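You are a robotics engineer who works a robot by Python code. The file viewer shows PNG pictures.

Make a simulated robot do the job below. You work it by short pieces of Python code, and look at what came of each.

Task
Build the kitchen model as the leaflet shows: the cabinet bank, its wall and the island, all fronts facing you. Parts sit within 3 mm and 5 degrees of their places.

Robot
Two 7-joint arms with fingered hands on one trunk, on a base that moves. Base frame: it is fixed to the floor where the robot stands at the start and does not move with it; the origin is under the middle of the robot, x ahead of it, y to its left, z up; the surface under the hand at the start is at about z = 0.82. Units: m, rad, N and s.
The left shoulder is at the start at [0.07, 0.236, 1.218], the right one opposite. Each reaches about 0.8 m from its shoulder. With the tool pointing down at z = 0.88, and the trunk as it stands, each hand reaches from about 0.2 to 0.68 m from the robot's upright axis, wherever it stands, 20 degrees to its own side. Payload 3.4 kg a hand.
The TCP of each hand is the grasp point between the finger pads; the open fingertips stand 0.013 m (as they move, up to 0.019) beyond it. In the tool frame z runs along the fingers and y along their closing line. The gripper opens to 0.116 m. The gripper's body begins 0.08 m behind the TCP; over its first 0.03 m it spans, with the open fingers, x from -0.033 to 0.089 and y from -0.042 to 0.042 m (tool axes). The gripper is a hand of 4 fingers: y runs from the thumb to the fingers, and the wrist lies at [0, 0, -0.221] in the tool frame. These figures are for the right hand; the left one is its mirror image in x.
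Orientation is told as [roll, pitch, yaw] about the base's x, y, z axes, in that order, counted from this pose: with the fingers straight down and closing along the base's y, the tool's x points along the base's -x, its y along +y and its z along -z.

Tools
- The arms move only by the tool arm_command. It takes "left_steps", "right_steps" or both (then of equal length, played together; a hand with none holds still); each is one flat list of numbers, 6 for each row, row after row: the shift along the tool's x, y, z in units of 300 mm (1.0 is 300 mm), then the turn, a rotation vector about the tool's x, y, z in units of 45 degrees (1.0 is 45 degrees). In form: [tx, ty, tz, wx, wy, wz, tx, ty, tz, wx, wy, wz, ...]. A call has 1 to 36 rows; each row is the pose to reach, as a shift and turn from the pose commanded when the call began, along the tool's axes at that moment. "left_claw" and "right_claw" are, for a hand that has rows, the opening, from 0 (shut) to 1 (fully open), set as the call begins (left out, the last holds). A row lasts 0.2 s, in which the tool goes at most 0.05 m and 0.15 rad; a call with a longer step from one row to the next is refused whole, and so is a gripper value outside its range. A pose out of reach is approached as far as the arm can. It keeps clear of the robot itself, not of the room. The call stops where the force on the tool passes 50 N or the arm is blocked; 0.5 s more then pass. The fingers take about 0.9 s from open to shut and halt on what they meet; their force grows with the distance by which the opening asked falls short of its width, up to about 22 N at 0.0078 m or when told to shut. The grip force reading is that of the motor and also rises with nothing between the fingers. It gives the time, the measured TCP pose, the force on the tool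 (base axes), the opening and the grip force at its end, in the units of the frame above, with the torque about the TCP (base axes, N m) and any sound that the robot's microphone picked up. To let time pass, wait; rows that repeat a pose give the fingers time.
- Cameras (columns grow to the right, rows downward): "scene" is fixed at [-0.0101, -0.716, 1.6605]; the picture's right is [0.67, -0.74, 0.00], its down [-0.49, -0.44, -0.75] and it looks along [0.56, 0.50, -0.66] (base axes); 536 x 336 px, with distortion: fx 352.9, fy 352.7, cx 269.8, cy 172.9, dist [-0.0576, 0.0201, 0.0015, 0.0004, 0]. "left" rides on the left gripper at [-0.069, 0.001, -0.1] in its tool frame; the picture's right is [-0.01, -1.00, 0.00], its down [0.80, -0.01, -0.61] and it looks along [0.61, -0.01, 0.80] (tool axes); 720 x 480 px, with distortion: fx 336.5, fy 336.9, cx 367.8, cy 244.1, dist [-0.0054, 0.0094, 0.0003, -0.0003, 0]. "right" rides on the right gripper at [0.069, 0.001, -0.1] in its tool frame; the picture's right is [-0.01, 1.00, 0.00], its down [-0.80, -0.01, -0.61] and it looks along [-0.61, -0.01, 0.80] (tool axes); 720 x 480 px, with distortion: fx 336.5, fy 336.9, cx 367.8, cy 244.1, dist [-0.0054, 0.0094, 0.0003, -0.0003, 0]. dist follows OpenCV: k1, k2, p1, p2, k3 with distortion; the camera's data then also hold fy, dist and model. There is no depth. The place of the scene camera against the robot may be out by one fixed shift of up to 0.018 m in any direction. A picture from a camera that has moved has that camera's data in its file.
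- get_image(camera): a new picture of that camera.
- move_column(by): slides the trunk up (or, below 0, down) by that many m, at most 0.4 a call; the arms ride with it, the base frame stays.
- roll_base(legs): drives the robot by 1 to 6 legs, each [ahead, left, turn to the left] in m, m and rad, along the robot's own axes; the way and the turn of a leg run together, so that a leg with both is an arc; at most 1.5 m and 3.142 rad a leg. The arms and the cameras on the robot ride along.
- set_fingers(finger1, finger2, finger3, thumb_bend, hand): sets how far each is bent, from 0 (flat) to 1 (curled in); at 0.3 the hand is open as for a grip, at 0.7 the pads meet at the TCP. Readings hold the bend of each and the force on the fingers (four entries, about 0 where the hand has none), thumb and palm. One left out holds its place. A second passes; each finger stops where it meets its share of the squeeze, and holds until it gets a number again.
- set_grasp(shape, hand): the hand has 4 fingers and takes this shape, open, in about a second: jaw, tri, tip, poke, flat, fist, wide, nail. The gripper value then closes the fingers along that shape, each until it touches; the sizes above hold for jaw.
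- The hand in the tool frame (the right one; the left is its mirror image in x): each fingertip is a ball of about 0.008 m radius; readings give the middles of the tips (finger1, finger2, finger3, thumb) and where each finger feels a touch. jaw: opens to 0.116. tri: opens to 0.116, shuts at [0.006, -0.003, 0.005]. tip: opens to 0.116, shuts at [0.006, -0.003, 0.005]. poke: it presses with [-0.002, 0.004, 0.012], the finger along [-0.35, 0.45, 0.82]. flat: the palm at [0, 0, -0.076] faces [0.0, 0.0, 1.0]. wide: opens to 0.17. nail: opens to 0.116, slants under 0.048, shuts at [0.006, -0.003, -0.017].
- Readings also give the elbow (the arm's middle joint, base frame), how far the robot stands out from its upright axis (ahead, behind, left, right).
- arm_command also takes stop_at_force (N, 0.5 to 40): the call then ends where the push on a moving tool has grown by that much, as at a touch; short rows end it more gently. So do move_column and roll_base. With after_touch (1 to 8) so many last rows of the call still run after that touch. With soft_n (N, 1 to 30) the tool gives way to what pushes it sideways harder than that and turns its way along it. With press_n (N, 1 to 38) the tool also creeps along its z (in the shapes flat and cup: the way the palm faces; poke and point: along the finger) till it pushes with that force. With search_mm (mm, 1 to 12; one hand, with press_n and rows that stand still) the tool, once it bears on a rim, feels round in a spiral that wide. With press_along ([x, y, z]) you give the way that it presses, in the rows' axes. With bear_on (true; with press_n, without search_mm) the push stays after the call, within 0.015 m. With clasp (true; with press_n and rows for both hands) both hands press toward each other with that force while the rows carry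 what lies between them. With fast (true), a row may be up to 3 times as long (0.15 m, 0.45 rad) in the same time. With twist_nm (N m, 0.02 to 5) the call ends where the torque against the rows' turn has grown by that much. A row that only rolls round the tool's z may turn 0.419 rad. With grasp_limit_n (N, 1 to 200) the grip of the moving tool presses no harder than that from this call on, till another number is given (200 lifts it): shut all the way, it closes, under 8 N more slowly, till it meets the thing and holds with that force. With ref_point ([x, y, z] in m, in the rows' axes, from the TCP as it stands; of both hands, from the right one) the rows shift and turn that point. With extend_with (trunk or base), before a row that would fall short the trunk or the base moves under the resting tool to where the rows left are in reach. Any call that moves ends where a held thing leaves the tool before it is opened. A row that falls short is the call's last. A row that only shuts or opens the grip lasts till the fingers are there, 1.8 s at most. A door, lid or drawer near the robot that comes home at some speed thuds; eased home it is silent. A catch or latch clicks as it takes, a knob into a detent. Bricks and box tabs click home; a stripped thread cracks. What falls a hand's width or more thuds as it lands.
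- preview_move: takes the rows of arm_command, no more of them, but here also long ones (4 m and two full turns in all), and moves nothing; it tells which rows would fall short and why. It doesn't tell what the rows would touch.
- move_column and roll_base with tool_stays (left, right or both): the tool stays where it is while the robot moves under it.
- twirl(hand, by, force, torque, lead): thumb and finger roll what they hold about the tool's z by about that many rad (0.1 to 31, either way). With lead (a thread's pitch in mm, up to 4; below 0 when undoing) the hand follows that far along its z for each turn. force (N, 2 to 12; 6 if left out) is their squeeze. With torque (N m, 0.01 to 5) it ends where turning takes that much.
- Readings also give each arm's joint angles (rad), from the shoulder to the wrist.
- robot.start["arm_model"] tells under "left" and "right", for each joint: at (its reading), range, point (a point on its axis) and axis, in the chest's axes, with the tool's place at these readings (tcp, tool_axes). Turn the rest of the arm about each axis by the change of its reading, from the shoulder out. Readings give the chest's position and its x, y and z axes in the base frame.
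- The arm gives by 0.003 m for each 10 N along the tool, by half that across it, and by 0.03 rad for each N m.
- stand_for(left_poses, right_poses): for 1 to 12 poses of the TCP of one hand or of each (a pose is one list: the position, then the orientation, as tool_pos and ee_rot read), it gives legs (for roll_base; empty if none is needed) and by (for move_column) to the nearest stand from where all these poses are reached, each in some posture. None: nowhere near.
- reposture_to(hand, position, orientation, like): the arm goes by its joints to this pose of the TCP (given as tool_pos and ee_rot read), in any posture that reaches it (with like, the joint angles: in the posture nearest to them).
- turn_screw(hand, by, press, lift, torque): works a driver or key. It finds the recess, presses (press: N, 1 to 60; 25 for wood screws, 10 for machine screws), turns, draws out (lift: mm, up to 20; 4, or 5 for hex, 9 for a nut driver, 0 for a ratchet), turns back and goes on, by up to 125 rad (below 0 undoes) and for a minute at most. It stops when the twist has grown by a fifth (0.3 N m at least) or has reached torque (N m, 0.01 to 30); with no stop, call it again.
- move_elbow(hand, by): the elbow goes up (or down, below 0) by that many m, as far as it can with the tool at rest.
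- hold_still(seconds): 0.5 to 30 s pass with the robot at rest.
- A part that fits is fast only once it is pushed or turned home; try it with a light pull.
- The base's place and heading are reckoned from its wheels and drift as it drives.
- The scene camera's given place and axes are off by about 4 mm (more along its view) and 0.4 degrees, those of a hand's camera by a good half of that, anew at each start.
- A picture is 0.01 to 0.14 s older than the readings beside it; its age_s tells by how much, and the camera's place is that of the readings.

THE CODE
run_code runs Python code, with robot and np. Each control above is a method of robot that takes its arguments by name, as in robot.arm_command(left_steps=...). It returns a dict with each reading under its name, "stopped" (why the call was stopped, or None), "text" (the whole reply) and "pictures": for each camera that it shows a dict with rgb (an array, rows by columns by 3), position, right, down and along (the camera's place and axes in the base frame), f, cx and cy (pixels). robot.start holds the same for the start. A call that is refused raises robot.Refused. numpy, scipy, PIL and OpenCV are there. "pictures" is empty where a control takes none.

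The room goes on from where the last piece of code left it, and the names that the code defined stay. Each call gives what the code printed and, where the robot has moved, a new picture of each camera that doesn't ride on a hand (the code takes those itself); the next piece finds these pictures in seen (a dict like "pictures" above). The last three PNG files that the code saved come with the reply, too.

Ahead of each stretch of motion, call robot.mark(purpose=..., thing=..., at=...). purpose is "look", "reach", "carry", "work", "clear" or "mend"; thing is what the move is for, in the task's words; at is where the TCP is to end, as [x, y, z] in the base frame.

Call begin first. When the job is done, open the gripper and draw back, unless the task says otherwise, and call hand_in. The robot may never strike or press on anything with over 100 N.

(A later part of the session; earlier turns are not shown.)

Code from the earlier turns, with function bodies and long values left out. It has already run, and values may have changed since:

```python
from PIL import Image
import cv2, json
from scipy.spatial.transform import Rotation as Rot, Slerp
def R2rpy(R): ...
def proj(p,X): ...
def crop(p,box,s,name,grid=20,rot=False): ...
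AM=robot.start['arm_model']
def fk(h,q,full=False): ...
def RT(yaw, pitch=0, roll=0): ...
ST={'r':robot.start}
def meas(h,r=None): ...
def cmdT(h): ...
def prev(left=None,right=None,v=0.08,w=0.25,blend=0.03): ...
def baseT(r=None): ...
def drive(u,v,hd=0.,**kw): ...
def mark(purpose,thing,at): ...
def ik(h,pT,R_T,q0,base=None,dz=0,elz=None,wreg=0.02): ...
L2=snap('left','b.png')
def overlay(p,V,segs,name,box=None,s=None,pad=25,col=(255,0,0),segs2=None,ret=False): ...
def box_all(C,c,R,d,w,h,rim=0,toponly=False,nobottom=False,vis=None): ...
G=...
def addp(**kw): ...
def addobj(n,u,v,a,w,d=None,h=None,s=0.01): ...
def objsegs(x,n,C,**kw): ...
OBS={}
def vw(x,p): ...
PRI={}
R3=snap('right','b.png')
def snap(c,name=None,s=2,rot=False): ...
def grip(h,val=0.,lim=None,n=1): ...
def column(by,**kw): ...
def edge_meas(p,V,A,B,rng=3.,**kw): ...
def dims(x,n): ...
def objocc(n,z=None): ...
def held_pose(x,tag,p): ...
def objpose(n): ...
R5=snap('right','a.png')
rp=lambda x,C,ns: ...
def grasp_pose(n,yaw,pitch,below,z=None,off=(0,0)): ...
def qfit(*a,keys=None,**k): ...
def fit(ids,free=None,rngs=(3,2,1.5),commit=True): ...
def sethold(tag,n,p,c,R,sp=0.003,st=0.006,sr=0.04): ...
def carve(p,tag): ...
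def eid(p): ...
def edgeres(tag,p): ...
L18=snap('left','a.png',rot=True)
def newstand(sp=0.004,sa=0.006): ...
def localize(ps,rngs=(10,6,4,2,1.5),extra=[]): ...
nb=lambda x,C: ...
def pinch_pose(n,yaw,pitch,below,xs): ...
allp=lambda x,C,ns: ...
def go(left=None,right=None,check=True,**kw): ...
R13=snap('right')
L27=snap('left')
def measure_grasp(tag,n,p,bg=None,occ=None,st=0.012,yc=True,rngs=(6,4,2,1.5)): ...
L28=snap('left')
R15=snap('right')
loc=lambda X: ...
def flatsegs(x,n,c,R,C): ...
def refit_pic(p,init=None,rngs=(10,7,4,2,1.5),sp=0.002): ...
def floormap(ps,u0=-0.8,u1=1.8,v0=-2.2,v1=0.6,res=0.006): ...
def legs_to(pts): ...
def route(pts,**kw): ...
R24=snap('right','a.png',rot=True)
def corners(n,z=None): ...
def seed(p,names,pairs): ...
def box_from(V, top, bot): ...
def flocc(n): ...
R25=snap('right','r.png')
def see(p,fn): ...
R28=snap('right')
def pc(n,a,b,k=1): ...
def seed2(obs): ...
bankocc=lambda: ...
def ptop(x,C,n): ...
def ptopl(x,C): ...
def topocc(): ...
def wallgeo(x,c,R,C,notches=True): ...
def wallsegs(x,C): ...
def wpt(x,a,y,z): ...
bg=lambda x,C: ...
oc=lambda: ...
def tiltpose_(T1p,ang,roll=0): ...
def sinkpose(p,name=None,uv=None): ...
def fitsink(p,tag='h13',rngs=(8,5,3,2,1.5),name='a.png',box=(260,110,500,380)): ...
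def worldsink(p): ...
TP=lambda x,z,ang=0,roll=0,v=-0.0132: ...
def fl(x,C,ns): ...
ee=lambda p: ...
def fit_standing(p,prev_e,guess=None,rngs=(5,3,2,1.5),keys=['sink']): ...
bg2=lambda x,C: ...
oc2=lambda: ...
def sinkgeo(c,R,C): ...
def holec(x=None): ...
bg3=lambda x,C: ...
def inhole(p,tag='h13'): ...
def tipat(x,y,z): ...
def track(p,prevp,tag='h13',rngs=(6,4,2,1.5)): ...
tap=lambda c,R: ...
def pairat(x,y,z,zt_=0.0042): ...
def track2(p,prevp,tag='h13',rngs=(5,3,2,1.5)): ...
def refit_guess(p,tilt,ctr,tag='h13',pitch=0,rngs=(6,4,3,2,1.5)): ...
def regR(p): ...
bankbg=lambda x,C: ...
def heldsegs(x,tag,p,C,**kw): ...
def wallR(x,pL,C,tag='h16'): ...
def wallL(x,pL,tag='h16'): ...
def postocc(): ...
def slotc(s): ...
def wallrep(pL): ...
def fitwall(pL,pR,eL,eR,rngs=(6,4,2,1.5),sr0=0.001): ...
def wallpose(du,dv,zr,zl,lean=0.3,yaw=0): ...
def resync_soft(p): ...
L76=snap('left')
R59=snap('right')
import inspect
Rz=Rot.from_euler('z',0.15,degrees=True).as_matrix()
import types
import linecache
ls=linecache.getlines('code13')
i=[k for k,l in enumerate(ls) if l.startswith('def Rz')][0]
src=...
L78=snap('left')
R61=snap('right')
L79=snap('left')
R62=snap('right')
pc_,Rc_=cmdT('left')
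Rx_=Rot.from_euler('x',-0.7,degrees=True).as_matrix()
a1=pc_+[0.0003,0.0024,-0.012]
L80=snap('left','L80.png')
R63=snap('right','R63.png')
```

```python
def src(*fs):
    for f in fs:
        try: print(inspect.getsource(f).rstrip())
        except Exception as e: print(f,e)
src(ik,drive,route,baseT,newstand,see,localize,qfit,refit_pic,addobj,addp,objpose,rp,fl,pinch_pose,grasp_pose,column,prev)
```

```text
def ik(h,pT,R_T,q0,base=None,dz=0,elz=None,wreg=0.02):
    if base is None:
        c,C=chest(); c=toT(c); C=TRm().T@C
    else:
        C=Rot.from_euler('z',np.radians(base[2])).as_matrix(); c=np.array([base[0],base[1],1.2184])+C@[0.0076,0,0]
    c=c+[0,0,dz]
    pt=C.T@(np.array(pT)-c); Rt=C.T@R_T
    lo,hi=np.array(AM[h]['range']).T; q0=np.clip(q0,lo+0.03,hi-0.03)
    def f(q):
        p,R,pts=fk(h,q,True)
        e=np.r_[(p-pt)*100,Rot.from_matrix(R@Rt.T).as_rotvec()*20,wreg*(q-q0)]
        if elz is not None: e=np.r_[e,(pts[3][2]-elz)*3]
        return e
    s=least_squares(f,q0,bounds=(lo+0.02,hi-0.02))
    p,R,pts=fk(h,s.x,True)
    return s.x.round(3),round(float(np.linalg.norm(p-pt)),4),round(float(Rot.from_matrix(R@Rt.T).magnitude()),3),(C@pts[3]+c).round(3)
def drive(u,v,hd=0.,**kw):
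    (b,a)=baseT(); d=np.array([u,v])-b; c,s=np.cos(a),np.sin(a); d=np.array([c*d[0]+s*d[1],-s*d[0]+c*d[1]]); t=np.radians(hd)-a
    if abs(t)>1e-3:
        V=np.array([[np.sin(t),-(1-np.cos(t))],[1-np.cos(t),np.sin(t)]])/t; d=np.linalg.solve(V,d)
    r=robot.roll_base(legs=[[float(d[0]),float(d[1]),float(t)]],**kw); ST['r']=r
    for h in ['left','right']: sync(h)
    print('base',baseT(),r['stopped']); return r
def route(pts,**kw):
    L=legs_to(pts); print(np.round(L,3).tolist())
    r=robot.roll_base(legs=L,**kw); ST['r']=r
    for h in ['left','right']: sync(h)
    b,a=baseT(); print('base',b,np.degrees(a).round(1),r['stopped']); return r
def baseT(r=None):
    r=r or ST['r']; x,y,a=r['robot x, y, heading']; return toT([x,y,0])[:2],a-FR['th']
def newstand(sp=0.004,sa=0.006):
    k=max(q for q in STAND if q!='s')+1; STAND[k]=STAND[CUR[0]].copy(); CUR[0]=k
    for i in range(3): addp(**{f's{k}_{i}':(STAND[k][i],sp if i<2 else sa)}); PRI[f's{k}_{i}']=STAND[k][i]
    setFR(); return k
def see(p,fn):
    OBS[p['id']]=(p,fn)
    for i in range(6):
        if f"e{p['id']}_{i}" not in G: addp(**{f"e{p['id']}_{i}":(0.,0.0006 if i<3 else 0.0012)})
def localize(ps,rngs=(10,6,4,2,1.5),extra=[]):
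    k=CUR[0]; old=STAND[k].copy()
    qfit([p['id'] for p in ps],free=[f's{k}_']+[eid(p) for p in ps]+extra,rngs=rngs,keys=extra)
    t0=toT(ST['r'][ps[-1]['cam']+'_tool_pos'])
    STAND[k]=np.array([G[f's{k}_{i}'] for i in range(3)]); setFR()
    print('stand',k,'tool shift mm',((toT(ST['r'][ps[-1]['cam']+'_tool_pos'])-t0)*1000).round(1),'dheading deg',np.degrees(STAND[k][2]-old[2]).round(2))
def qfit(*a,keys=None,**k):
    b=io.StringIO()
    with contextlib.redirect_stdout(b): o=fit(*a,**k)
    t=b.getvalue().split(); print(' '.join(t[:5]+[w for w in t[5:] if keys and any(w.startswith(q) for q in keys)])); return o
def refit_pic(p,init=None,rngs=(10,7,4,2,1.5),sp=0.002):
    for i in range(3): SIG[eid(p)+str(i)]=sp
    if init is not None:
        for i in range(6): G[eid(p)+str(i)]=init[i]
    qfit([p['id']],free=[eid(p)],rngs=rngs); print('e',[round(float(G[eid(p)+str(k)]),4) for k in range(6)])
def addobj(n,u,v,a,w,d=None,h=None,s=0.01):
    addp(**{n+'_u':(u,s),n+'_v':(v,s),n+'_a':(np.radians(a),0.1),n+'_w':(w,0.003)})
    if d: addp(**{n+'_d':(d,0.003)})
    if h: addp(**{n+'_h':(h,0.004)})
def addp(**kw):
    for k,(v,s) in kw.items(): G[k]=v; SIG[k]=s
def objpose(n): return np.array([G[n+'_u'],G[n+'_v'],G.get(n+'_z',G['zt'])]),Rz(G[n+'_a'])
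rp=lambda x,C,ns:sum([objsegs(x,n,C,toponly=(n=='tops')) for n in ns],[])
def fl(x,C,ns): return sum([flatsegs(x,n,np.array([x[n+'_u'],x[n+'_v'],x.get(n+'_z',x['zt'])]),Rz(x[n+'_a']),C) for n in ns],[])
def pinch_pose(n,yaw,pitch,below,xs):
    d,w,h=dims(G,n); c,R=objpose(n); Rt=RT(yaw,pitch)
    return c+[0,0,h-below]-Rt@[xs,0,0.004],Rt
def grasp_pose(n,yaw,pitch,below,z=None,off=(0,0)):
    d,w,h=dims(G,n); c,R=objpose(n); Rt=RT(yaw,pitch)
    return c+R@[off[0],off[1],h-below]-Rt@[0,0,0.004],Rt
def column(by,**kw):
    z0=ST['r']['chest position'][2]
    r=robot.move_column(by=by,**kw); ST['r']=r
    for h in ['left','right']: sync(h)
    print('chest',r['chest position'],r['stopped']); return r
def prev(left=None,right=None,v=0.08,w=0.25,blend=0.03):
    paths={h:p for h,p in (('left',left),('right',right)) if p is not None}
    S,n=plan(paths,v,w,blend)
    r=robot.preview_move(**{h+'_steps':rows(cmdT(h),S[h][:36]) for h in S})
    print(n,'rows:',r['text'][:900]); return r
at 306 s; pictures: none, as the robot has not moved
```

```python
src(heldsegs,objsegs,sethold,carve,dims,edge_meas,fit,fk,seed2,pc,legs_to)
print({k:round(G[k],4) for k in G if k.startswith(('wc','hood','wall_','green','topi'))})
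PICS={v['id']:(k,v) for k,v in globals().items() if isinstance(v,dict) and 'rgb' in v and 'id' in v and k[0] in 'LRS' and k[1:].isdigit()}
for n in ['wc0','wc1','hood','wc3','wc4']:
    c=objpose(n)[0]+[0,0,0.03]; o=[]
    for i,(k,p) in PICS.items():
        try: V=vw(G,p)
        except Exception: continue
        q=proj(V,c[None])[0]; d=np.linalg.norm(V['position']-c)
        if 20<q[0]<p['rgb'].shape[1]-20 and 10<q[1]<410 and d<0.55 and not ('mask' in p and p['mask'][int(q[1]),int(q[0])]): o.append((round(d,2),k,q.round().astype(int).tolist()))
    print(n,sorted(o)[:7])
```

```text
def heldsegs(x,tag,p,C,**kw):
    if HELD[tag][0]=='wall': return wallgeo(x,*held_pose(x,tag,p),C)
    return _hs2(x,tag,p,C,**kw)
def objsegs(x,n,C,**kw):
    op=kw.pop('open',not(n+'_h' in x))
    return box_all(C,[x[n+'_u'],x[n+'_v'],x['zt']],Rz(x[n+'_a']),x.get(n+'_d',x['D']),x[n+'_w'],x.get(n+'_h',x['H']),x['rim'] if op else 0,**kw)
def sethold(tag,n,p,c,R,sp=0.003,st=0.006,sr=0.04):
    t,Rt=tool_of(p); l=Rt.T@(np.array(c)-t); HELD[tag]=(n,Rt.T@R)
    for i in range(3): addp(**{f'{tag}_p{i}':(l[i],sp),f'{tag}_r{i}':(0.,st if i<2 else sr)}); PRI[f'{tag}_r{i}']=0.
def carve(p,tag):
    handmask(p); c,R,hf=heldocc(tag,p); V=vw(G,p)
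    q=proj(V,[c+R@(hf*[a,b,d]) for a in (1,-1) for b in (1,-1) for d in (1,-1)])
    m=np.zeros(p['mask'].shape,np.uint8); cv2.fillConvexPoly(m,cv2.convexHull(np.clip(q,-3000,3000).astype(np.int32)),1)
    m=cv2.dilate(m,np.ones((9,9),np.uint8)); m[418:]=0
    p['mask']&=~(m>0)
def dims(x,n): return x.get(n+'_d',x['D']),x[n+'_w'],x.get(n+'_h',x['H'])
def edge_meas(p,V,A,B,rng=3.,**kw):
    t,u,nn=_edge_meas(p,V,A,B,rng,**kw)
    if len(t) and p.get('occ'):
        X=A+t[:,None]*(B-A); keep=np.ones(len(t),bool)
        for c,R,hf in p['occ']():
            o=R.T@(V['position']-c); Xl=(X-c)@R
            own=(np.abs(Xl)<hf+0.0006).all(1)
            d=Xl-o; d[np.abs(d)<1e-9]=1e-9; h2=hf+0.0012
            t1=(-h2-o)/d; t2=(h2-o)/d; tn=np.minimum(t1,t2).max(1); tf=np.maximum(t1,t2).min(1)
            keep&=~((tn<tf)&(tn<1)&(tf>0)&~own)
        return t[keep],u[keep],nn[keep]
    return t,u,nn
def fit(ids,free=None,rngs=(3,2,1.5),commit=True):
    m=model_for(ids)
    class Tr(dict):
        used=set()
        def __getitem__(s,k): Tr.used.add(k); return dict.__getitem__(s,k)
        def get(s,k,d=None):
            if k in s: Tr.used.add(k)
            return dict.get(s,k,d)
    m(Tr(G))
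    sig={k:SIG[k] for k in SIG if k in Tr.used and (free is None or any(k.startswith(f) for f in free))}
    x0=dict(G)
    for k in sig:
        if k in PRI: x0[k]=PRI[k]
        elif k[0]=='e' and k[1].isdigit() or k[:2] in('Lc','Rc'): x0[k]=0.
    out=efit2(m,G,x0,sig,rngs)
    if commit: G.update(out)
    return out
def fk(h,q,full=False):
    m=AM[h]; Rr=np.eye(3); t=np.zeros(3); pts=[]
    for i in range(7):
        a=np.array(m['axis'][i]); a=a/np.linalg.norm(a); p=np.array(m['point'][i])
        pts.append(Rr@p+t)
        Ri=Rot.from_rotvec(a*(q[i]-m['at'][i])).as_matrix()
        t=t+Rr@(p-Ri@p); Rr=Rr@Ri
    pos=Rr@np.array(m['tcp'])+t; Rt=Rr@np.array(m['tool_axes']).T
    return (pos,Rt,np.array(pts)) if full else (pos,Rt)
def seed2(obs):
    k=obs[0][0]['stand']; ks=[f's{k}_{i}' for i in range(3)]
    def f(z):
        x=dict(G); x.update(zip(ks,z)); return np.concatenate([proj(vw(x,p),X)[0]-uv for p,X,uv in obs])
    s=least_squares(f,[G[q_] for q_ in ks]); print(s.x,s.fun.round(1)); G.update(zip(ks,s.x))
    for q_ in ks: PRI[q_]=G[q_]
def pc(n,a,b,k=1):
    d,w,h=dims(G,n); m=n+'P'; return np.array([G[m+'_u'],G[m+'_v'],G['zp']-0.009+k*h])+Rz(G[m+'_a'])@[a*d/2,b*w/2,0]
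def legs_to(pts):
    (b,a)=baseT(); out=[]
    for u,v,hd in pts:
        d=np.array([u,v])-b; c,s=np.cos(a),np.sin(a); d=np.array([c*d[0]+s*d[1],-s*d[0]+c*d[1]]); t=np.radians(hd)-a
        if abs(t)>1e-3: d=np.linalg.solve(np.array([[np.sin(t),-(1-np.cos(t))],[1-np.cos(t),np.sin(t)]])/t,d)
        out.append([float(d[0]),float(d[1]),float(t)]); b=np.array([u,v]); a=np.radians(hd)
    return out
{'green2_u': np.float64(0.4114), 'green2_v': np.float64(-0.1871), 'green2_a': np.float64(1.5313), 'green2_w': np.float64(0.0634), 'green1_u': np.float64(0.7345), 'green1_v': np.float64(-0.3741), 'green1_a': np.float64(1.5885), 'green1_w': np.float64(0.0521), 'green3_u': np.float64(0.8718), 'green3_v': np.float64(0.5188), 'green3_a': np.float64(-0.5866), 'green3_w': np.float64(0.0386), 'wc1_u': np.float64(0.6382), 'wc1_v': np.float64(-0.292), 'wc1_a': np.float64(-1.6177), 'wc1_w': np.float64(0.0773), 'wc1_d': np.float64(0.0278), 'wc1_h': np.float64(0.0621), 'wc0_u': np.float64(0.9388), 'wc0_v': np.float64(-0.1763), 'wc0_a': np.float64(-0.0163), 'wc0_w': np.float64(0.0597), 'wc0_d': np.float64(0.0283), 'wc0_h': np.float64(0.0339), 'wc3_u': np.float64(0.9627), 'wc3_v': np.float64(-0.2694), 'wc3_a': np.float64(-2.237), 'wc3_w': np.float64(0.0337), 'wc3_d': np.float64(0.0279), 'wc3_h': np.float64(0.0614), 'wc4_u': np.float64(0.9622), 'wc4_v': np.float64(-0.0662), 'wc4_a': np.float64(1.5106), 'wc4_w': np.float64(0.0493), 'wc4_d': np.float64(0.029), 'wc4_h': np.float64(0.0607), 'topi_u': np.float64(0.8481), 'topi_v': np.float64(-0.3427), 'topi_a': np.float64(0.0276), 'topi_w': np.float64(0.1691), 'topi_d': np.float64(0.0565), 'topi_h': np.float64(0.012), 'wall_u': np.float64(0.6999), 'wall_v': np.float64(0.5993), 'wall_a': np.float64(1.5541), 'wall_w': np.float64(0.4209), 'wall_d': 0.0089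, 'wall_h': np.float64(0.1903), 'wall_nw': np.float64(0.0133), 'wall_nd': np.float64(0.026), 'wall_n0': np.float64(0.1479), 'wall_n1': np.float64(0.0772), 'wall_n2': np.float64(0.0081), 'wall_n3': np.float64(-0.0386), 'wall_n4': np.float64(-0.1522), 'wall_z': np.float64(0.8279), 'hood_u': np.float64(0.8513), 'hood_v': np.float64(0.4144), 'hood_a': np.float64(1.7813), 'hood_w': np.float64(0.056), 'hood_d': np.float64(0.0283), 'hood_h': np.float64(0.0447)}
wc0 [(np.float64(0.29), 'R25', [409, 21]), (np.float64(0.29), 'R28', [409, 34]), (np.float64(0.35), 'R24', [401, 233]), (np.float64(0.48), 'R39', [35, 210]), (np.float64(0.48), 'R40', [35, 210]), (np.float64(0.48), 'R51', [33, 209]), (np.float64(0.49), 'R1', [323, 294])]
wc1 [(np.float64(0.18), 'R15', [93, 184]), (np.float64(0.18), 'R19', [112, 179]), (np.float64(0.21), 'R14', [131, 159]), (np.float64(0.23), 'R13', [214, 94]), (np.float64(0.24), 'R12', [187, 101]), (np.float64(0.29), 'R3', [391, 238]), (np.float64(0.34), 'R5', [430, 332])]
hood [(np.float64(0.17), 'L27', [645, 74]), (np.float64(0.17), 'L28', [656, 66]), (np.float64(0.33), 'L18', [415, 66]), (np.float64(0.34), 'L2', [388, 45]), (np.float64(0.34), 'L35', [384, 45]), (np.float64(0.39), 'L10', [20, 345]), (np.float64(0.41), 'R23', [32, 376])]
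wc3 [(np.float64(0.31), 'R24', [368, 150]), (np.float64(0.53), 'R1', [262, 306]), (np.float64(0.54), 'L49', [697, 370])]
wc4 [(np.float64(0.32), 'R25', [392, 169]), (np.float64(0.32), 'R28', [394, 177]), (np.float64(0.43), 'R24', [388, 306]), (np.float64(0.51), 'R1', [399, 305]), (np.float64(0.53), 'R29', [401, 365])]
at 306 s; pictures: none, as the robot has not moved
```

```python
def tile(lst,name,hw=45,s=5,cols=3):
    ims=[]
    for p,(x,y),*r in lst:
        w_=r[0] if r else hw
        a=np.pad(p['rgb'],((120,120),(120,120),(0,0)))[y-w_+120:y+w_+120,x-w_+120:x+w_+120]
        ims.append(cv2.resize(a,(2*hw*s,2*hw*s),interpolation=cv2.INTER_CUBIC))
    while len(ims)%cols: ims.append(ims[0]*0)
    Image.fromarray(np.vstack([np.hstack(ims[i:i+cols]) for i in range(0,len(ims),cols)])).save(name)
tile([(R28,(409,34),50),(R24,(401,233)),(R24,(368,150)),(R25,(392,169)),(R24,(388,306)),(L18,(415,66))],'a.png')
tile([(R15,(93,184),100),(R13,(214,94),90),(R3,(391,238),65),(L27,(645,74),90),(L28,(656,66),90),(R5,(430,332),55)],'b.png')
```

```text
at 306 s; pictures: a.png, b.png
```

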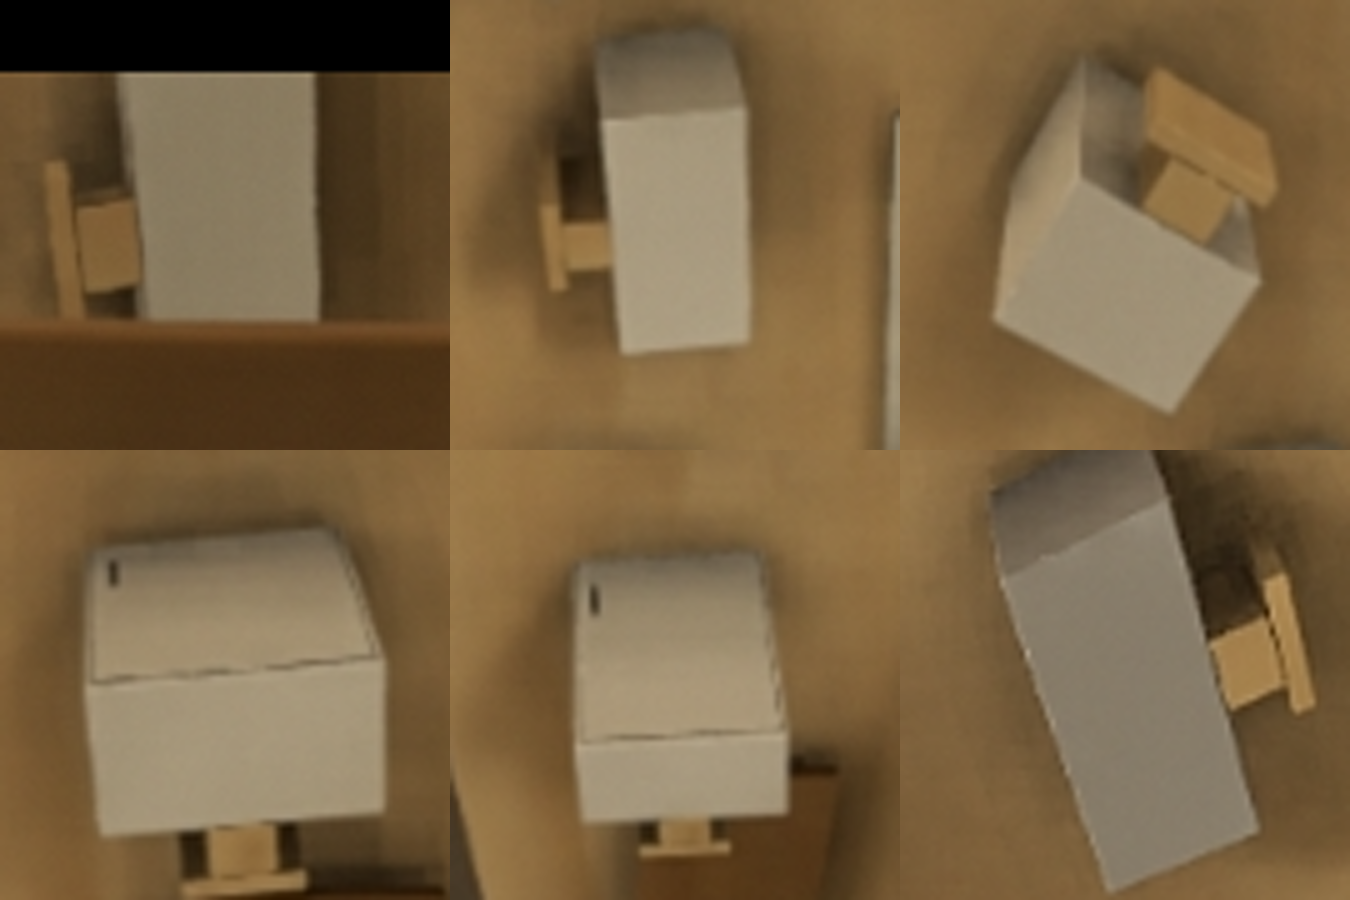

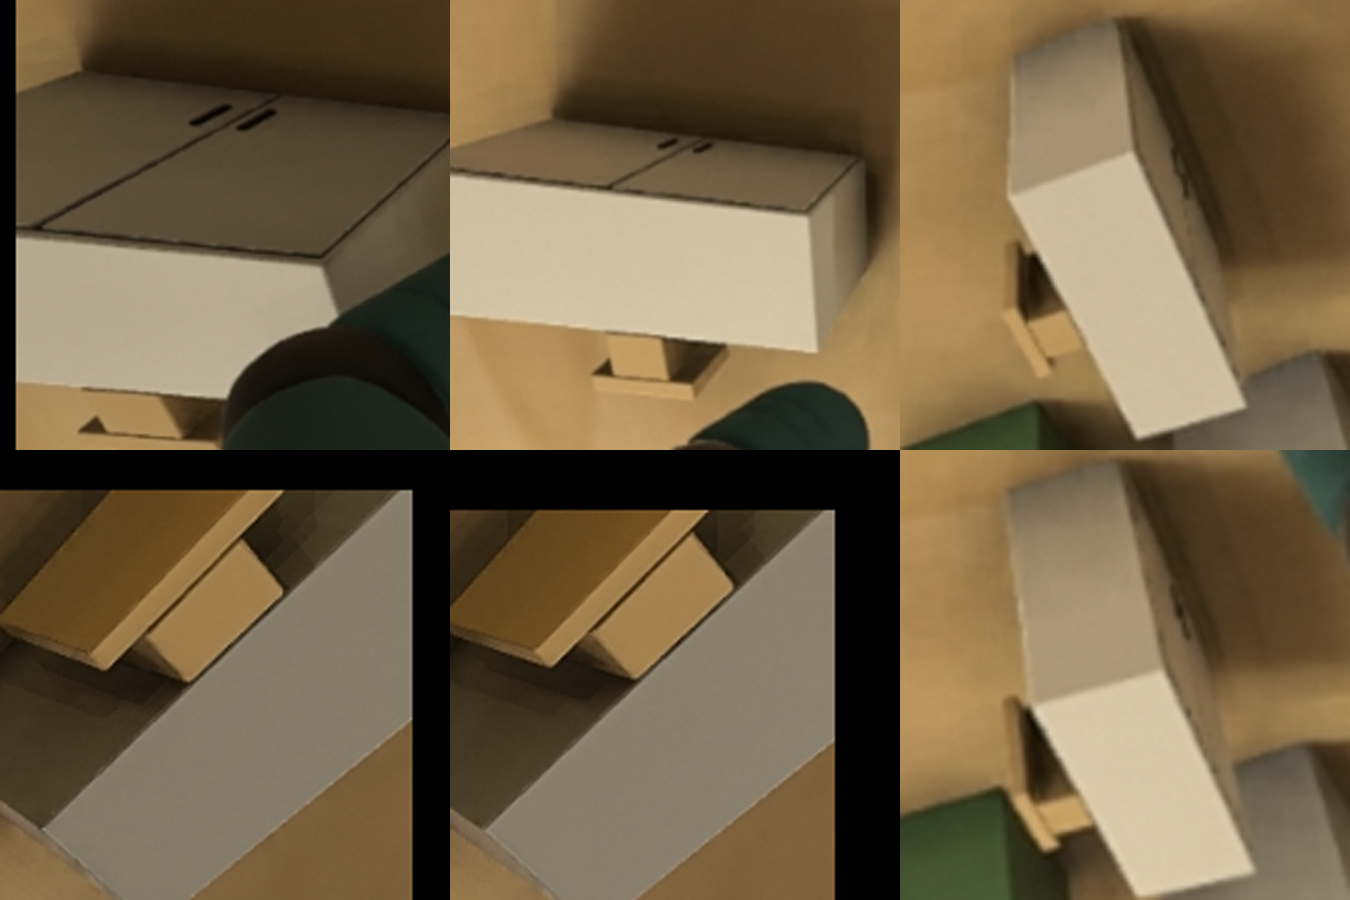

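```python
addp(hk_nw=(0.012,0.001),hk_nd=(0.0102,0.001),hk_nt=(0.004,0.002),hk_nh=(0.012,0.004),hk_pw=(0.022,0.002),hk_pt=(0.003,0.0007),hk_top=(0.002,0.002),hk_ph=(0.022,0.004))
HANG=['wc0','wc1','hood','wc3','wc4']
def hookboxes(x,n,c,R):
    d,w,h=dims(x,n)
    nk=(c+R@[d/2+x['hk_nd']/2,0,h-x['hk_nt']-x['hk_nh']],x['hk_nd'],x['hk_nw'],x['hk_nh'])
    pl=(c+R@[d/2+x['hk_nd']+x['hk_pt']/2,0,h-x['hk_top']-x['hk_ph']],x['hk_pt'],x['hk_pw'],x['hk_ph'])
    return nk,pl
def hooksegs(x,n,c,R,C,lv):
    nk,pl=hookboxes(x,n,c,R); S=[]
    b,d,w,h=nk; P_=lambda a,y,z:b+R@np.array([a,y,z])
    S+=[(P_(-d/2,s*w/2,h),P_(d/2,s*w/2,h)) for s in (1,-1)]
    b,d,w,h=pl
    S+=box_all(C,b,R,d,w,h,vis=lv-np.array([dims(G,n)[0]/2+0.0117,0,0]))
    return S
def hookocc(n,c,R):
    return [(b+R@[0,0,h/2],R,np.array([d,w,h])/2) for b,d,w,h in hookboxes(G,n,c,R)]
def unitsegs(x,n,C,p):
    c=np.array([x[n+'_u'],x[n+'_v'],x['zt']]); R=Rz(x[n+'_a']); c0,Rr=objpose(n); lv=Rr.T@(vw(G,p)['position']-c0)
    return box_all(C,c,R,*dims(x,n),vis=lv)+hooksegs(x,n,c,R,C,lv)
HV=[('wc0',R28),('wc0',R24),('wc3',R24),('wc4',R25),('wc4',R24),('hood',L18),('wc1',R15),('wc1',R13),('wc1',R3),('hood',L27),('wc1',R5),('hood',L2)]
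def ovtile(lst,name,sz=400,cols=4):
    ims=[]
    for p,S in lst:
        V=vw(G,p); q=proj(V,np.array(S).reshape(-1,3)); cx,cy=(q.min(0)+q.max(0))/2; r=max(np.ptp(q,axis=0))/2+6
        H,W=p['rgb'].shape[:2]; box=(int(max(0,cx-r)),int(max(0,cy-r)),int(min(W,cx+r)),int(min(H,cy+r)))
        im=overlay(p,V,S,None,box=box,s=max(2,int(np.ceil(sz/(2*r)))),ret=True); k=sz/max(im.size); im=im.resize((int(im.size[0]*k),int(im.size[1]*k)),Image.LANCZOS)
        t=Image.new('RGB',(sz,sz)); t.paste(im,(0,0)); ims.append(np.array(t))
    while len(ims)%cols: ims.append(ims[0]*0)
    Image.fromarray(np.vstack([np.hstack(ims[i:i+cols]) for i in range(0,len(ims),cols)])).save(name)
ovtile([(p,unitsegs(G,n,vw(G,p)['position'],p)) for n,p in HV],'a.png')
```

```text
at 306 s; pictures: a.png
```

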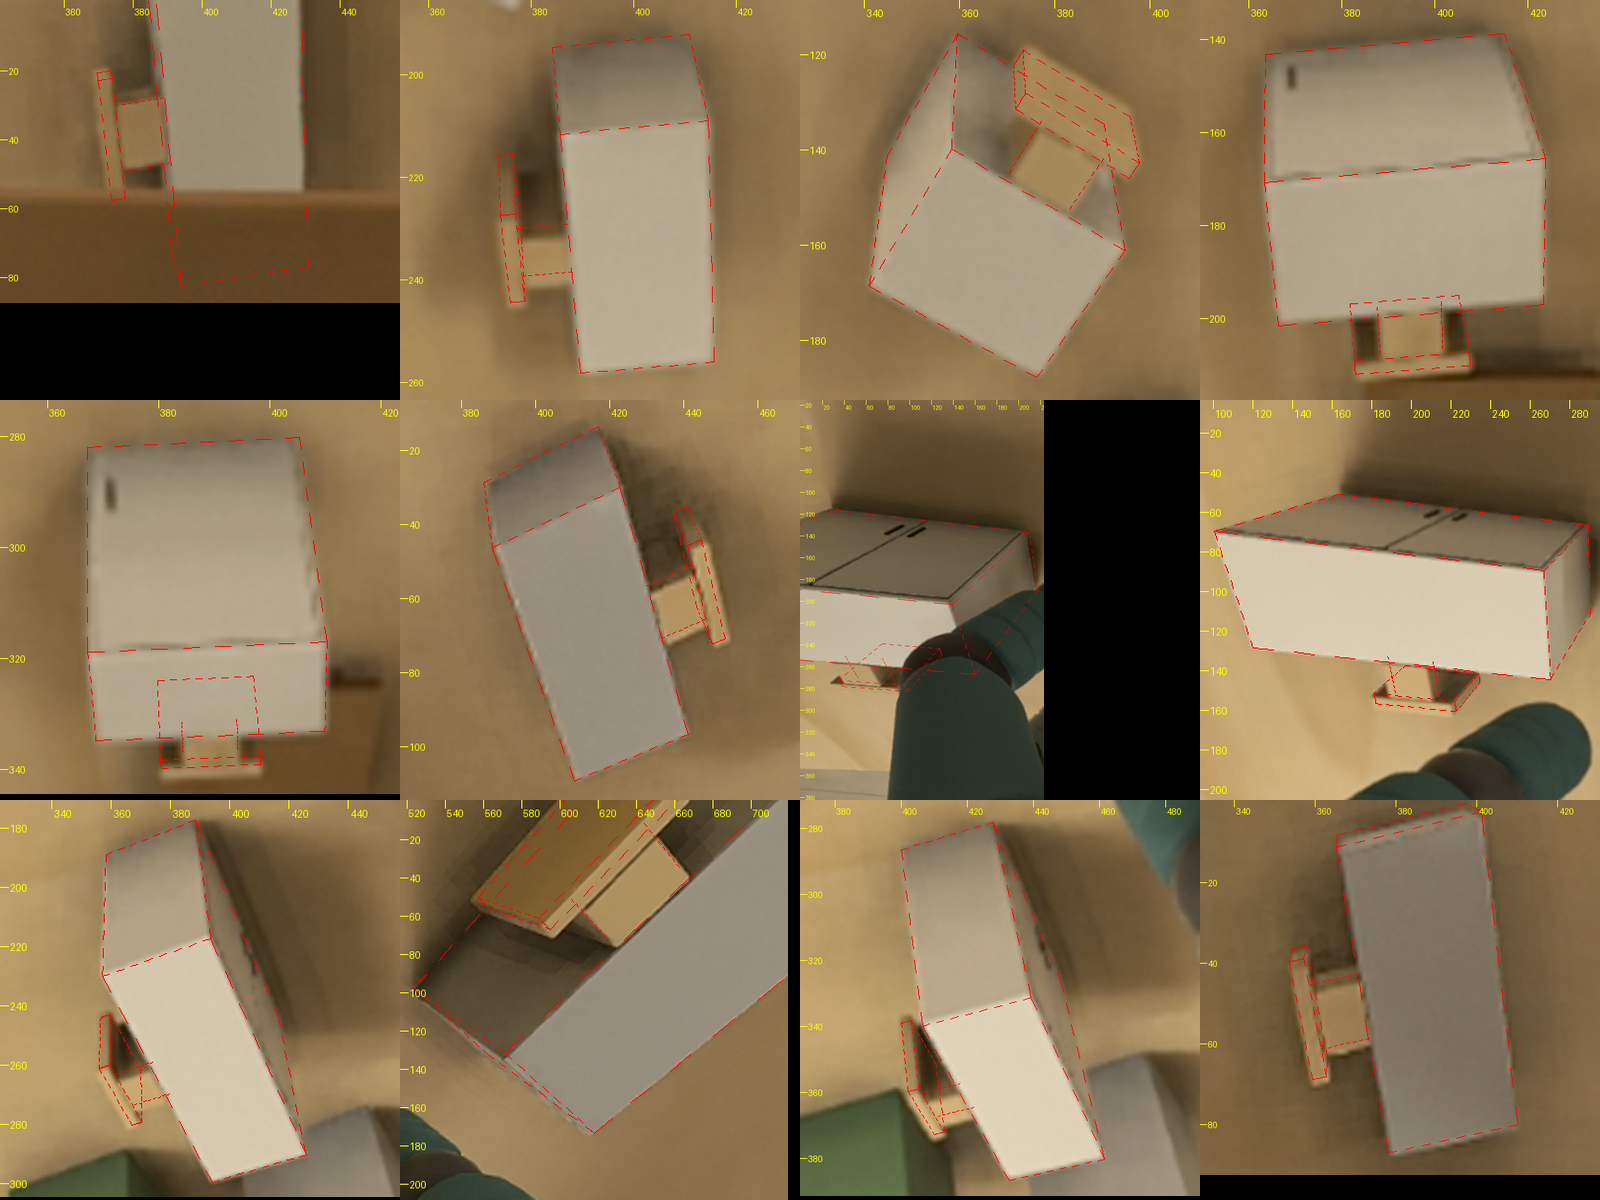

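```python
G['hk_nt']=0.0012; G['hk_top']=0.0012; G['hk_pt']=0.0035; G['hk_nd']=0.0105
from collections import defaultdict
D_=defaultdict(list)
for n,p in HV: D_[p['id']].append(n)
ids=[]
for i,ns in D_.items():
    p=PICS[i][1]
    if p is R15: continue
    see(p,(lambda ns,p:lambda x,C:sum([unitsegs(x,n,C,p) for n in ns],[]))(ns,p))
    p['occ']=(lambda ns:lambda:sum([[objocc(n)]+hookocc(n,*objpose(n))[1:] for n in ns],[]))(ns)
    ids.append(i)
R28['mask'][53:,:]=True; R25['mask'][40:120,:]=True
qfit(ids,free=['hk_','wc','hood_']+[f'e{i}_' for i in ids],rngs=(2.5,2,1.5),keys=['hk_','wc','hood'])
ovtile([(p,unitsegs(G,n,vw(G,p)['position'],p)) for n,p in HV],'a.png')
```

```text
n 1107 med px 0.14 wc1_u=0.6378(0.4) wc1_v=-0.2914(1.5) wc1_a=-92.52deg(0.14) wc1_w=0.0778(0.2) wc1_d=0.0277(3.0) wc1_h=0.0616(0.3) wc0_u=0.9385(0.4) wc0_v=-0.1762(0.5) wc0_a=-0.83deg(0.30) wc0_w=0.0599(0.5) wc0_d=0.0284(0.2) wc0_h=0.0324(0.6) wc3_u=0.9625(0.4) wc3_v=-0.2704(0.6) wc3_a=-127.31deg(0.44) wc3_w=0.0339(0.3) wc3_d=0.0277(0.3) wc3_h=0.0615(1.0) wc4_u=0.9622(0.4) wc4_v=-0.0664(0.6) wc4_a=86.83deg(0.29) wc4_w=0.0492(0.2) wc4_d=0.0284(0.2) wc4_h=0.0603(0.3) hood_u=0.8508(0.4) hood_v=0.4139(0.4) hood_a=101.99deg(0.18) hood_w=0.0561(0.4) hood_d=0.0278(0.1) hood_h=0.0443(0.4) hk_nw=0.0120(0.1) hk_nd=0.0106(0.1) hk_nt=0.0002(0.2) hk_nh=0.0120(4.0) hk_pw=0.0203(0.2) hk_pt=0.0034(0.2) hk_top=0.0010(1.7) hk_ph=0.0218(1.7)
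at 306 s; pictures: a.png
```

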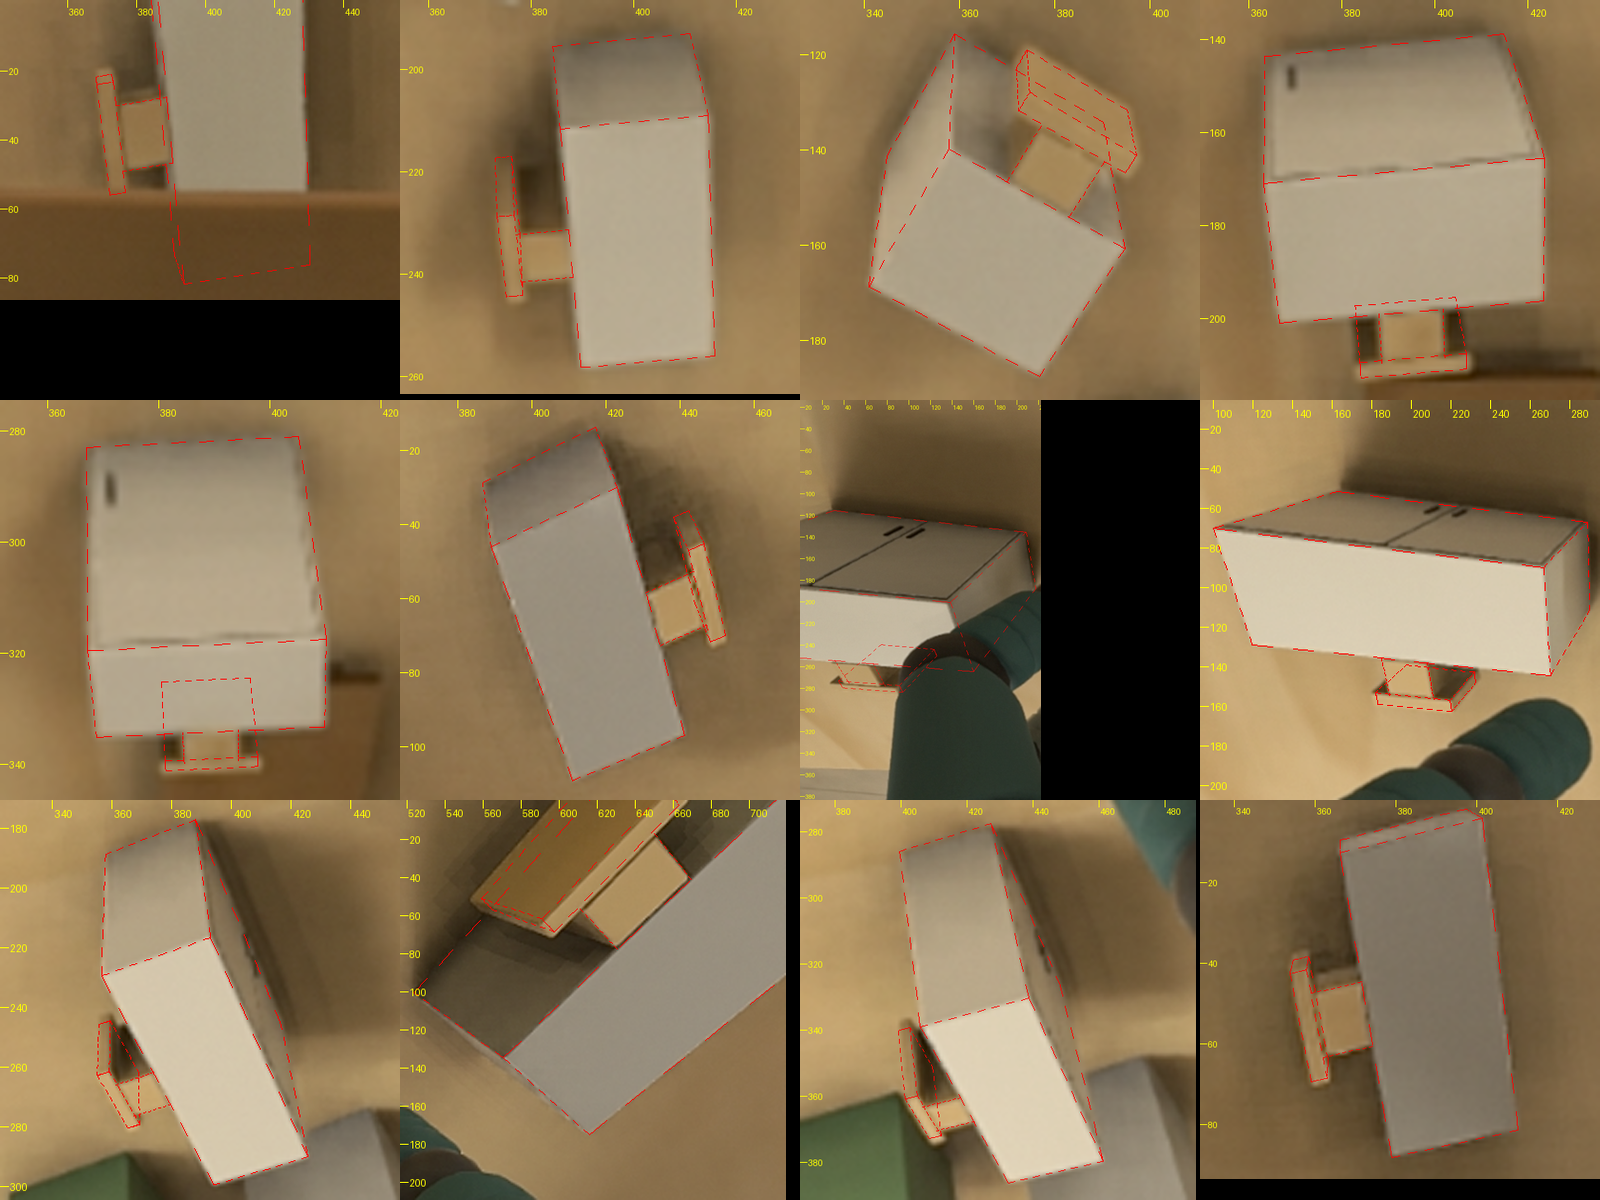

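```python
G['hk_top']=0.0005; G['hk_nh']=0.0215; G['hk_pw']=0.021; G['hk_nd']=0.0104; G['hk_ph']=0.0218
def hookpinch(n,side,pitch,xs,below=0.011,cR=None,roll=0):
    d,w,h=dims(G,n); c,R=cR or objpose(n); Rt=R@RT(90*side,pitch,roll)
    return c+R@[(G['hk_nd']+G['hk_pt'])/2,0,h-below]-Rt@[xs,0,0.004],Rt
qL=np.array(ST['r']['left_joint angles']); qR=np.array(ST['r']['right_joint angles'])
print(ST['r']['chest position'],AM['right']['range'])
def sw(h,p,R,base,dz=0):
    C=Rz(np.radians(base[2])); s=np.array([base[0],base[1],1.218+dz])+C@[0.07,0.236 if h=='left' else -0.236,0]
    return round(float(np.linalg.norm(p-0.221*R[:,2]-s)),3)
for base in [(0.34,-0.14,0),(0.33,-0.10,15),(0.31,-0.08,25)]:
    print(base)
    for pit in (0,-15,-25):
        p,R=hookpinch('wc0',1,pit,0.019); print(' wc0',pit,sw('right',p,R,base),ik('right',p,R,qR,base))
    for side in (1,-1):
        p,R=hookpinch('wc1',side,0,0.019); print(' wc1 L',side,sw('left',p,R,base),ik('left',p,R,qL,base))
        p,R=hookpinch('wc3',side,0,0.019); print(' wc3 R',side,sw('right',p,R,base),ik('right',p,R,qR,base))
    for pit in (-25,-45):
        p,R=pinch_pose('wc4',87,pit,0.015,0.019); print(' wc4',pit,sw('right',p,R,base),ik('right',p,R,qR,base))
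```

```text
[0.2819, 0.0932, 1.2279] [[-1.15192, 2.96706], [-0.40143, 2.56563], [-2.56563, 2.56563], [0.03491, 2.51327], [-2.86234, 2.86234], [-2.00713, 2.00713], [-3.00197, 3.00197]]
(0.34, -0.14, 0)
 wc0 0 0.598 (array([ 1.242, -0.281, -1.154,  0.199,  1.013, -1.324, -2.654]), 0.0065, 0.034, array([ 0.66 , -0.274,  1.148]))
 wc0 -15 0.579 (array([ 1.281, -0.034, -1.554,  0.468,  1.657, -1.202, -2.681]), 0.0, 0.0, array([ 0.676, -0.337,  1.142]))
 wc0 -25 0.572 (array([ 1.238,  0.105, -1.48 ,  0.61 ,  1.748, -1.136, -2.747]), 0.0, 0.0, array([ 0.676, -0.376,  1.132]))
 wc1 L 1 0.481 (array([ 1.18 , -0.237, -1.637,  1.393, -1.946,  1.533,  0.034]), 0.0, 0.0, array([0.654, 0.005, 1.119]))
 wc3 R 1 0.583 (array([ 1.364,  0.018, -1.634,  0.325,  1.569, -1.356, -0.606]), 0.0, 0.0, array([ 0.682, -0.352,  1.162]))
 wc1 L -1 0.462 (array([ 1.372, -0.271, -1.815,  1.507, -1.751,  1.372, -2.937]), 0.0, 0.0, array([ 0.664, -0.003,  1.162]))
 wc3 R -1 0.558 (array([ 1.602,  0.331, -2.049,  1.247,  1.57 , -1.078, -2.982]), 0.0219, 0.224, array([ 0.682, -0.44 ,  1.215]))
 wc4 -25 0.611 (array([ 1.223, -0.323, -0.762,  0.199,  1.018, -1.14 , -2.732]), 0.0137, 0.067, array([ 0.66 , -0.27 ,  1.153]))
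 wc4 -45 0.596 (array([ 1.157, -0.177, -0.911,  0.258,  1.566, -1.072, -2.982]), 0.0064, 0.031, array([ 0.665, -0.305,  1.129]))
(0.33, -0.1, 15)
 wc0 0 0.532 (array([ 1.301,  0.515, -1.616,  1.053,  1.453, -1.303, -2.307]), 0.0, 0.0, array([ 0.726, -0.351,  1.151]))
 wc0 -15 0.518 (array([ 1.237,  0.682, -1.526,  1.161,  1.604, -1.142, -2.44 ]), 0.0, 0.0, array([ 0.713, -0.397,  1.145]))
 wc0 -25 0.515 (array([ 1.176,  0.763, -1.466,  1.181,  1.751, -1.048, -2.585]), 0.0, 0.0, array([ 0.702, -0.419,  1.139]))
 wc1 L 1 0.562 (array([ 0.983, -0.381, -1.571,  1.325, -2.167,  1.447, -0.192]), 0.0367, 0.2, array([0.57 , 0.076, 1.084]))
 wc3 R 1 0.529 (array([ 1.314,  0.781, -1.546,  1.074,  1.485, -1.349, -0.358]), 0.0, 0.0, array([ 0.708, -0.421,  1.166]))
 wc1 L -1 0.539 (array([ 1.183, -0.381, -1.758,  1.5  , -2.024,  1.33 , -2.982]), 0.0366, 0.228, array([0.59 , 0.082, 1.122]))
 wc3 R -1 0.502 (array([ 1.749,  0.806, -2.232,  1.52 ,  1.57 , -1.027, -2.982]), 0.0164, 0.185, array([ 0.708, -0.43 ,  1.239]))
 wc4 -25 0.544 (array([ 1.261,  0.44 , -1.478,  0.944,  1.701, -1.07 , -2.432]), 0.0, 0.0, array([ 0.726, -0.331,  1.143]))
 wc4 -45 0.536 (array([ 1.096,  0.587, -1.321,  1.016,  1.981, -0.908, -2.746]), 0.0, 0.0, array([ 0.708, -0.375,  1.115]))
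(0.31, -0.08, 25)
 wc0 0 0.507 (array([ 1.263,  0.86 , -1.583,  1.238,  1.459, -1.277, -2.295]), 0.0, 0.0, array([ 0.73 , -0.352,  1.159]))
 wc0 -15 0.498 (array([ 1.193,  1.007, -1.511,  1.298,  1.659, -1.098, -2.468]), 0.0, 0.0, array([ 0.712, -0.39 ,  1.158]))
 wc0 -25 0.499 (array([ 1.127,  1.076, -1.464,  1.293,  1.849, -0.998, -2.643]), 0.0, 0.0, array([ 0.701, -0.408,  1.156]))
 wc1 L 1 0.613 (array([ 0.838, -0.381, -1.571,  1.384, -2.318,  1.33 , -0.333]), 0.0703, 0.372, array([0.496, 0.126, 1.056]))
 wc3 R 1 0.515 (array([ 1.274,  1.094, -1.537,  1.178,  1.533, -1.309, -0.396]), 0.0, 0.0, array([ 0.705, -0.409,  1.176]))
 wc1 L -1 0.588 (array([ 1.106, -0.381, -1.791,  1.569, -2.182,  1.201, -2.982]), 0.0686, 0.416, array([0.526, 0.141, 1.104]))
 wc3 R -1 0.486 (array([ 1.987,  1.047, -2.546,  1.628,  1.568, -0.941, -2.982]), 0.0175, 0.205, array([ 0.707, -0.407,  1.259]))
 wc4 -25 0.519 (array([ 1.221,  0.797, -1.459,  1.156,  1.733, -1.035, -2.412]), 0.0, 0.0, array([ 0.733, -0.336,  1.15 ]))
 wc4 -45 0.516 (array([ 1.03 ,  0.916, -1.305,  1.171,  2.1  , -0.864, -2.792]), 0.0, 0.0, array([ 0.712, -0.373,  1.129]))
at 306 s; pictures: none, as the robot has not moved
```

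```python
c_,R_=held_pose(G,'h16',L80); print(c_,np.degrees(Rot.from_matrix(R_).as_euler('xyz')))
addp(wP_u=(c_[0],0.001),wP_v=(c_[1],0.0008),wP_z=(0.8388,0.0006),wP_l=(0.003,0.012),wP_a=(G['pa'],0.002))
for k in ('wP_u','wP_v','wP_z','wP_l','wP_a'): PRI[k]=G[k]
def wallP(x): return np.array([x['wP_u'],x['wP_v'],x['wP_z']]),Rz(x['wP_a'])@Rot.from_rotvec([0,x['wP_l'],0]).as_matrix()
def wallPsegs(x,C): 
    c,R=wallP(x); return wallgeo(x,c,R,C)
def wallPocc():
    c,R=wallP(G); d,w,h=dims(G,'wall'); h=h-G['wall_nd']; return (c+R@[0,0,h/2],R,np.array([d,w,h])/2)
NOTCH=dict(wc0=0,wc1=1,hood=2,wc3=3,wc4=4)
def hangpose(n,above=0.,x=None):
    # unit pose (bottom centre) with the neck's underside `above` the wall's top edge
    x=x or G; c,R=wallP(x); d,w,h=dims(x,n)
    top=c+R@[0,x[f'wall_n{NOTCH[n]}'],x['wall_h']+above+x['hk_nt']+x['hk_nh']]
    return top+R@[-d/2-x['hk_nd']/2,0,-h],R
for n in HANG: print(n,hangpose(n,-0.026)[0])
p,R=hookpinch('wc1',1,0,0.019); print(p,np.degrees(R2rpy(R))); s=ik('right',p,R,qR); print(s)
p2,R2=hookpinch('wc1',1,0,0.019,cR=hangpose('wc1',0.01)); print(p2,ik('right',p2,R2,s[0]))
print(ik('left',[0.54,0.53,1.12],RT(0),qL))
prev(left=[(np.array([0.612,0.136,1.09]),RT(-90)),(np.array([0.54,0.53,1.12]),RT(0))],right=[(p+[0,0,0.07],R)])
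```

```text
[0.6121 0.1368 0.838 ] [-0.1787  0.3314 -0.0146]
wc0 [0.5933 0.2848 0.9925]
wc1 [0.5935 0.2141 0.9633]
hood [0.5934 0.1449 0.9806]
wc3 [0.5934 0.0983 0.9634]
wc4 [ 0.5929 -0.0153  0.9646]
[ 0.6565 -0.2992  0.8754] [ 0.      0.     -2.5179]
(array([ 1.208,  1.401, -1.558,  1.506,  1.529, -1.223, -1.407]), 0.0, 0.0, array([ 0.37 , -0.305,  1.202]))
[0.6007 0.2331 1.0539] (array([ 1.636,  0.215, -1.488,  1.769,  1.655, -1.653, -1.574]), 0.0, 0.0, array([ 0.571, -0.069,  1.248]))
(array([ 1.745,  1.595, -1.315,  2.31 , -1.274,  1.886, -0.816]), 0.0, 0.0, array([0.313, 0.706, 1.239]))
9 rows: every row is in reach
left fingertips at the last pose, as now bent (base frame): [[0.718, 0.294, 1.115], [0.683, 0.308, 1.115], [0.676, 0.291, 1.115], [0.712, 0.278, 1.114]]
right fingertips at the last pose, as now bent (base frame): [[0.507, -0.467, 0.941], [0.542, -0.482, 0.941], [0.499, -0.581, 0.941], [0.464, -0.566, 0.942]]
at 306 s; pictures: scene
```

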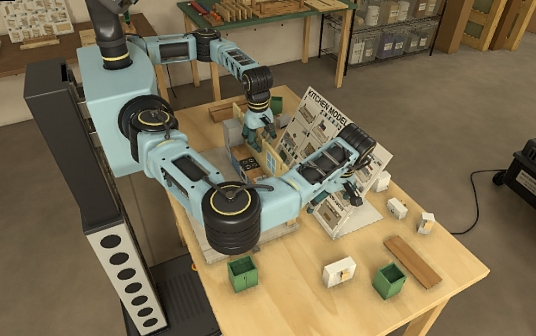

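```python
mark('clear','wall',[0.54,0.53,1.12])
grip('left',0.36)
pl_,Rl_=cmdT('left')
p,R=hookpinch('wc1',1,0,0.019)
mark('reach','tall two-door wall cabinet',p)
go(left=[(pl_+[0,0,0.10],Rl_),(np.array([0.54,0.53,1.12]),RT(0))],right=[(p+[0,0,0.05],R)],right_claw=0.6,v=0.045,w=0.145,hold=1)
R64=snap('right','R64.png'); L81=snap('left','L81.png')
```

```text
left T [0.6119 0.1364 0.9878] rpy [  0.3   0.3 -90.1] F [-0.1 -0.4  0.4] Tq [ 0.   -0.03  0.  ] open 0.0422 gf 0.0 q [1.503, 0.117, -1.56, 1.648, -1.646, 1.581, -1.62] stop None
tips [[-0.0195, 0.0279, 0.005], [0.0194, 0.0286, 0.0054], [0.0187, -0.0293, 0.004], [-0.0186, -0.0283, 0.0055]] ff [0.0, 0.0, 0.0, 0.0, 0.0, 0.1]
NOTE ["left joints allow a turn about the tool's z of: [2.094, -3.665]", "right joints allow a turn about the tool's z of: [4.363, -1.571]"]
left T [0.5431 0.53   1.1205] rpy [-0.1  0.1 -0.3] F [0.1 0.7 0.4] Tq [ 0.03 -0.04 -0.02] open 0.0421 gf 0.1 q [1.676, 1.576, -1.255, 2.297, -1.281, 1.881, -0.817] stop None
right T [ 0.6572 -0.3016  0.9262] rpy [-0.3  0.2 -2.1] F [ 0.4  0.1 -0.8] Tq [-0.01 -0.01 -0.04] open 0.0698 gf 0.2 q [1.229, 1.443, -1.436, 1.552, 1.527, -1.368, -1.417] stop None
Traceback (most recent call last):
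  File "code187", line 7, in <module>
    R64=snap('right','R64.png'); L81=snap('left','L81.png')
  File "code19", line 19, in snap
    p=_snap2(c,name,s,rot)
  File "code13", line 12, in snap
    p=_snap(c,name,s,rot); p['stand']='s' if c=='scene' else CUR[0]; return p
  File "code5", line 106, in snap
    PICS.append(p); p['id']=len(PICS)-1
    ^^^^^^^^^^^
AttributeError: 'dict' object has no attribute 'append'
at 312 s; pictures: scene
```

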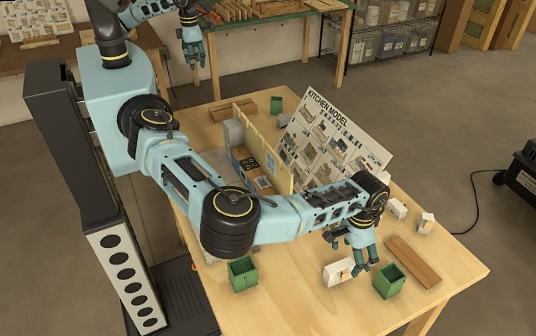

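```python
PD=PICS; PICS=[PD[i][1] if i in PD else None for i in range(165)]
import dis,builtins
def gl(co):
    s={i.argval for i in dis.get_instructions(co) if i.opname=='LOAD_GLOBAL'}
    for c in co.co_consts:
        if hasattr(c,'co_code'): s|=gl(c)
    return s
used=set()
for k,v in list(globals().items()):
    if isinstance(v,types.FunctionType) and v.__code__.co_filename.startswith('code'): used|=gl(v.__code__)
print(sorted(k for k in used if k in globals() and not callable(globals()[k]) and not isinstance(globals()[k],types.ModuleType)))
print([k for k in ('src','tile','sw','ovtile','hookboxes','hooksegs','hookocc','unitsegs','hookpinch','wallP','hangpose','gl') if k in used])
R64=snap('right','R64.png'); L81=snap('left','L81.png')
```

```text
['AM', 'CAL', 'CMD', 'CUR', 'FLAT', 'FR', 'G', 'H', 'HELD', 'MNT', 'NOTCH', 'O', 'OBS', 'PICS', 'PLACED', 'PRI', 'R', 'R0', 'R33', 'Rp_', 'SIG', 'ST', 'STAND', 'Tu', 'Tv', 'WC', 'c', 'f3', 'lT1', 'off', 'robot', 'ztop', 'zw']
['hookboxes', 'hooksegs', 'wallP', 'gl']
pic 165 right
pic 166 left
at 312 s; pictures: R64.png, L81.png
```

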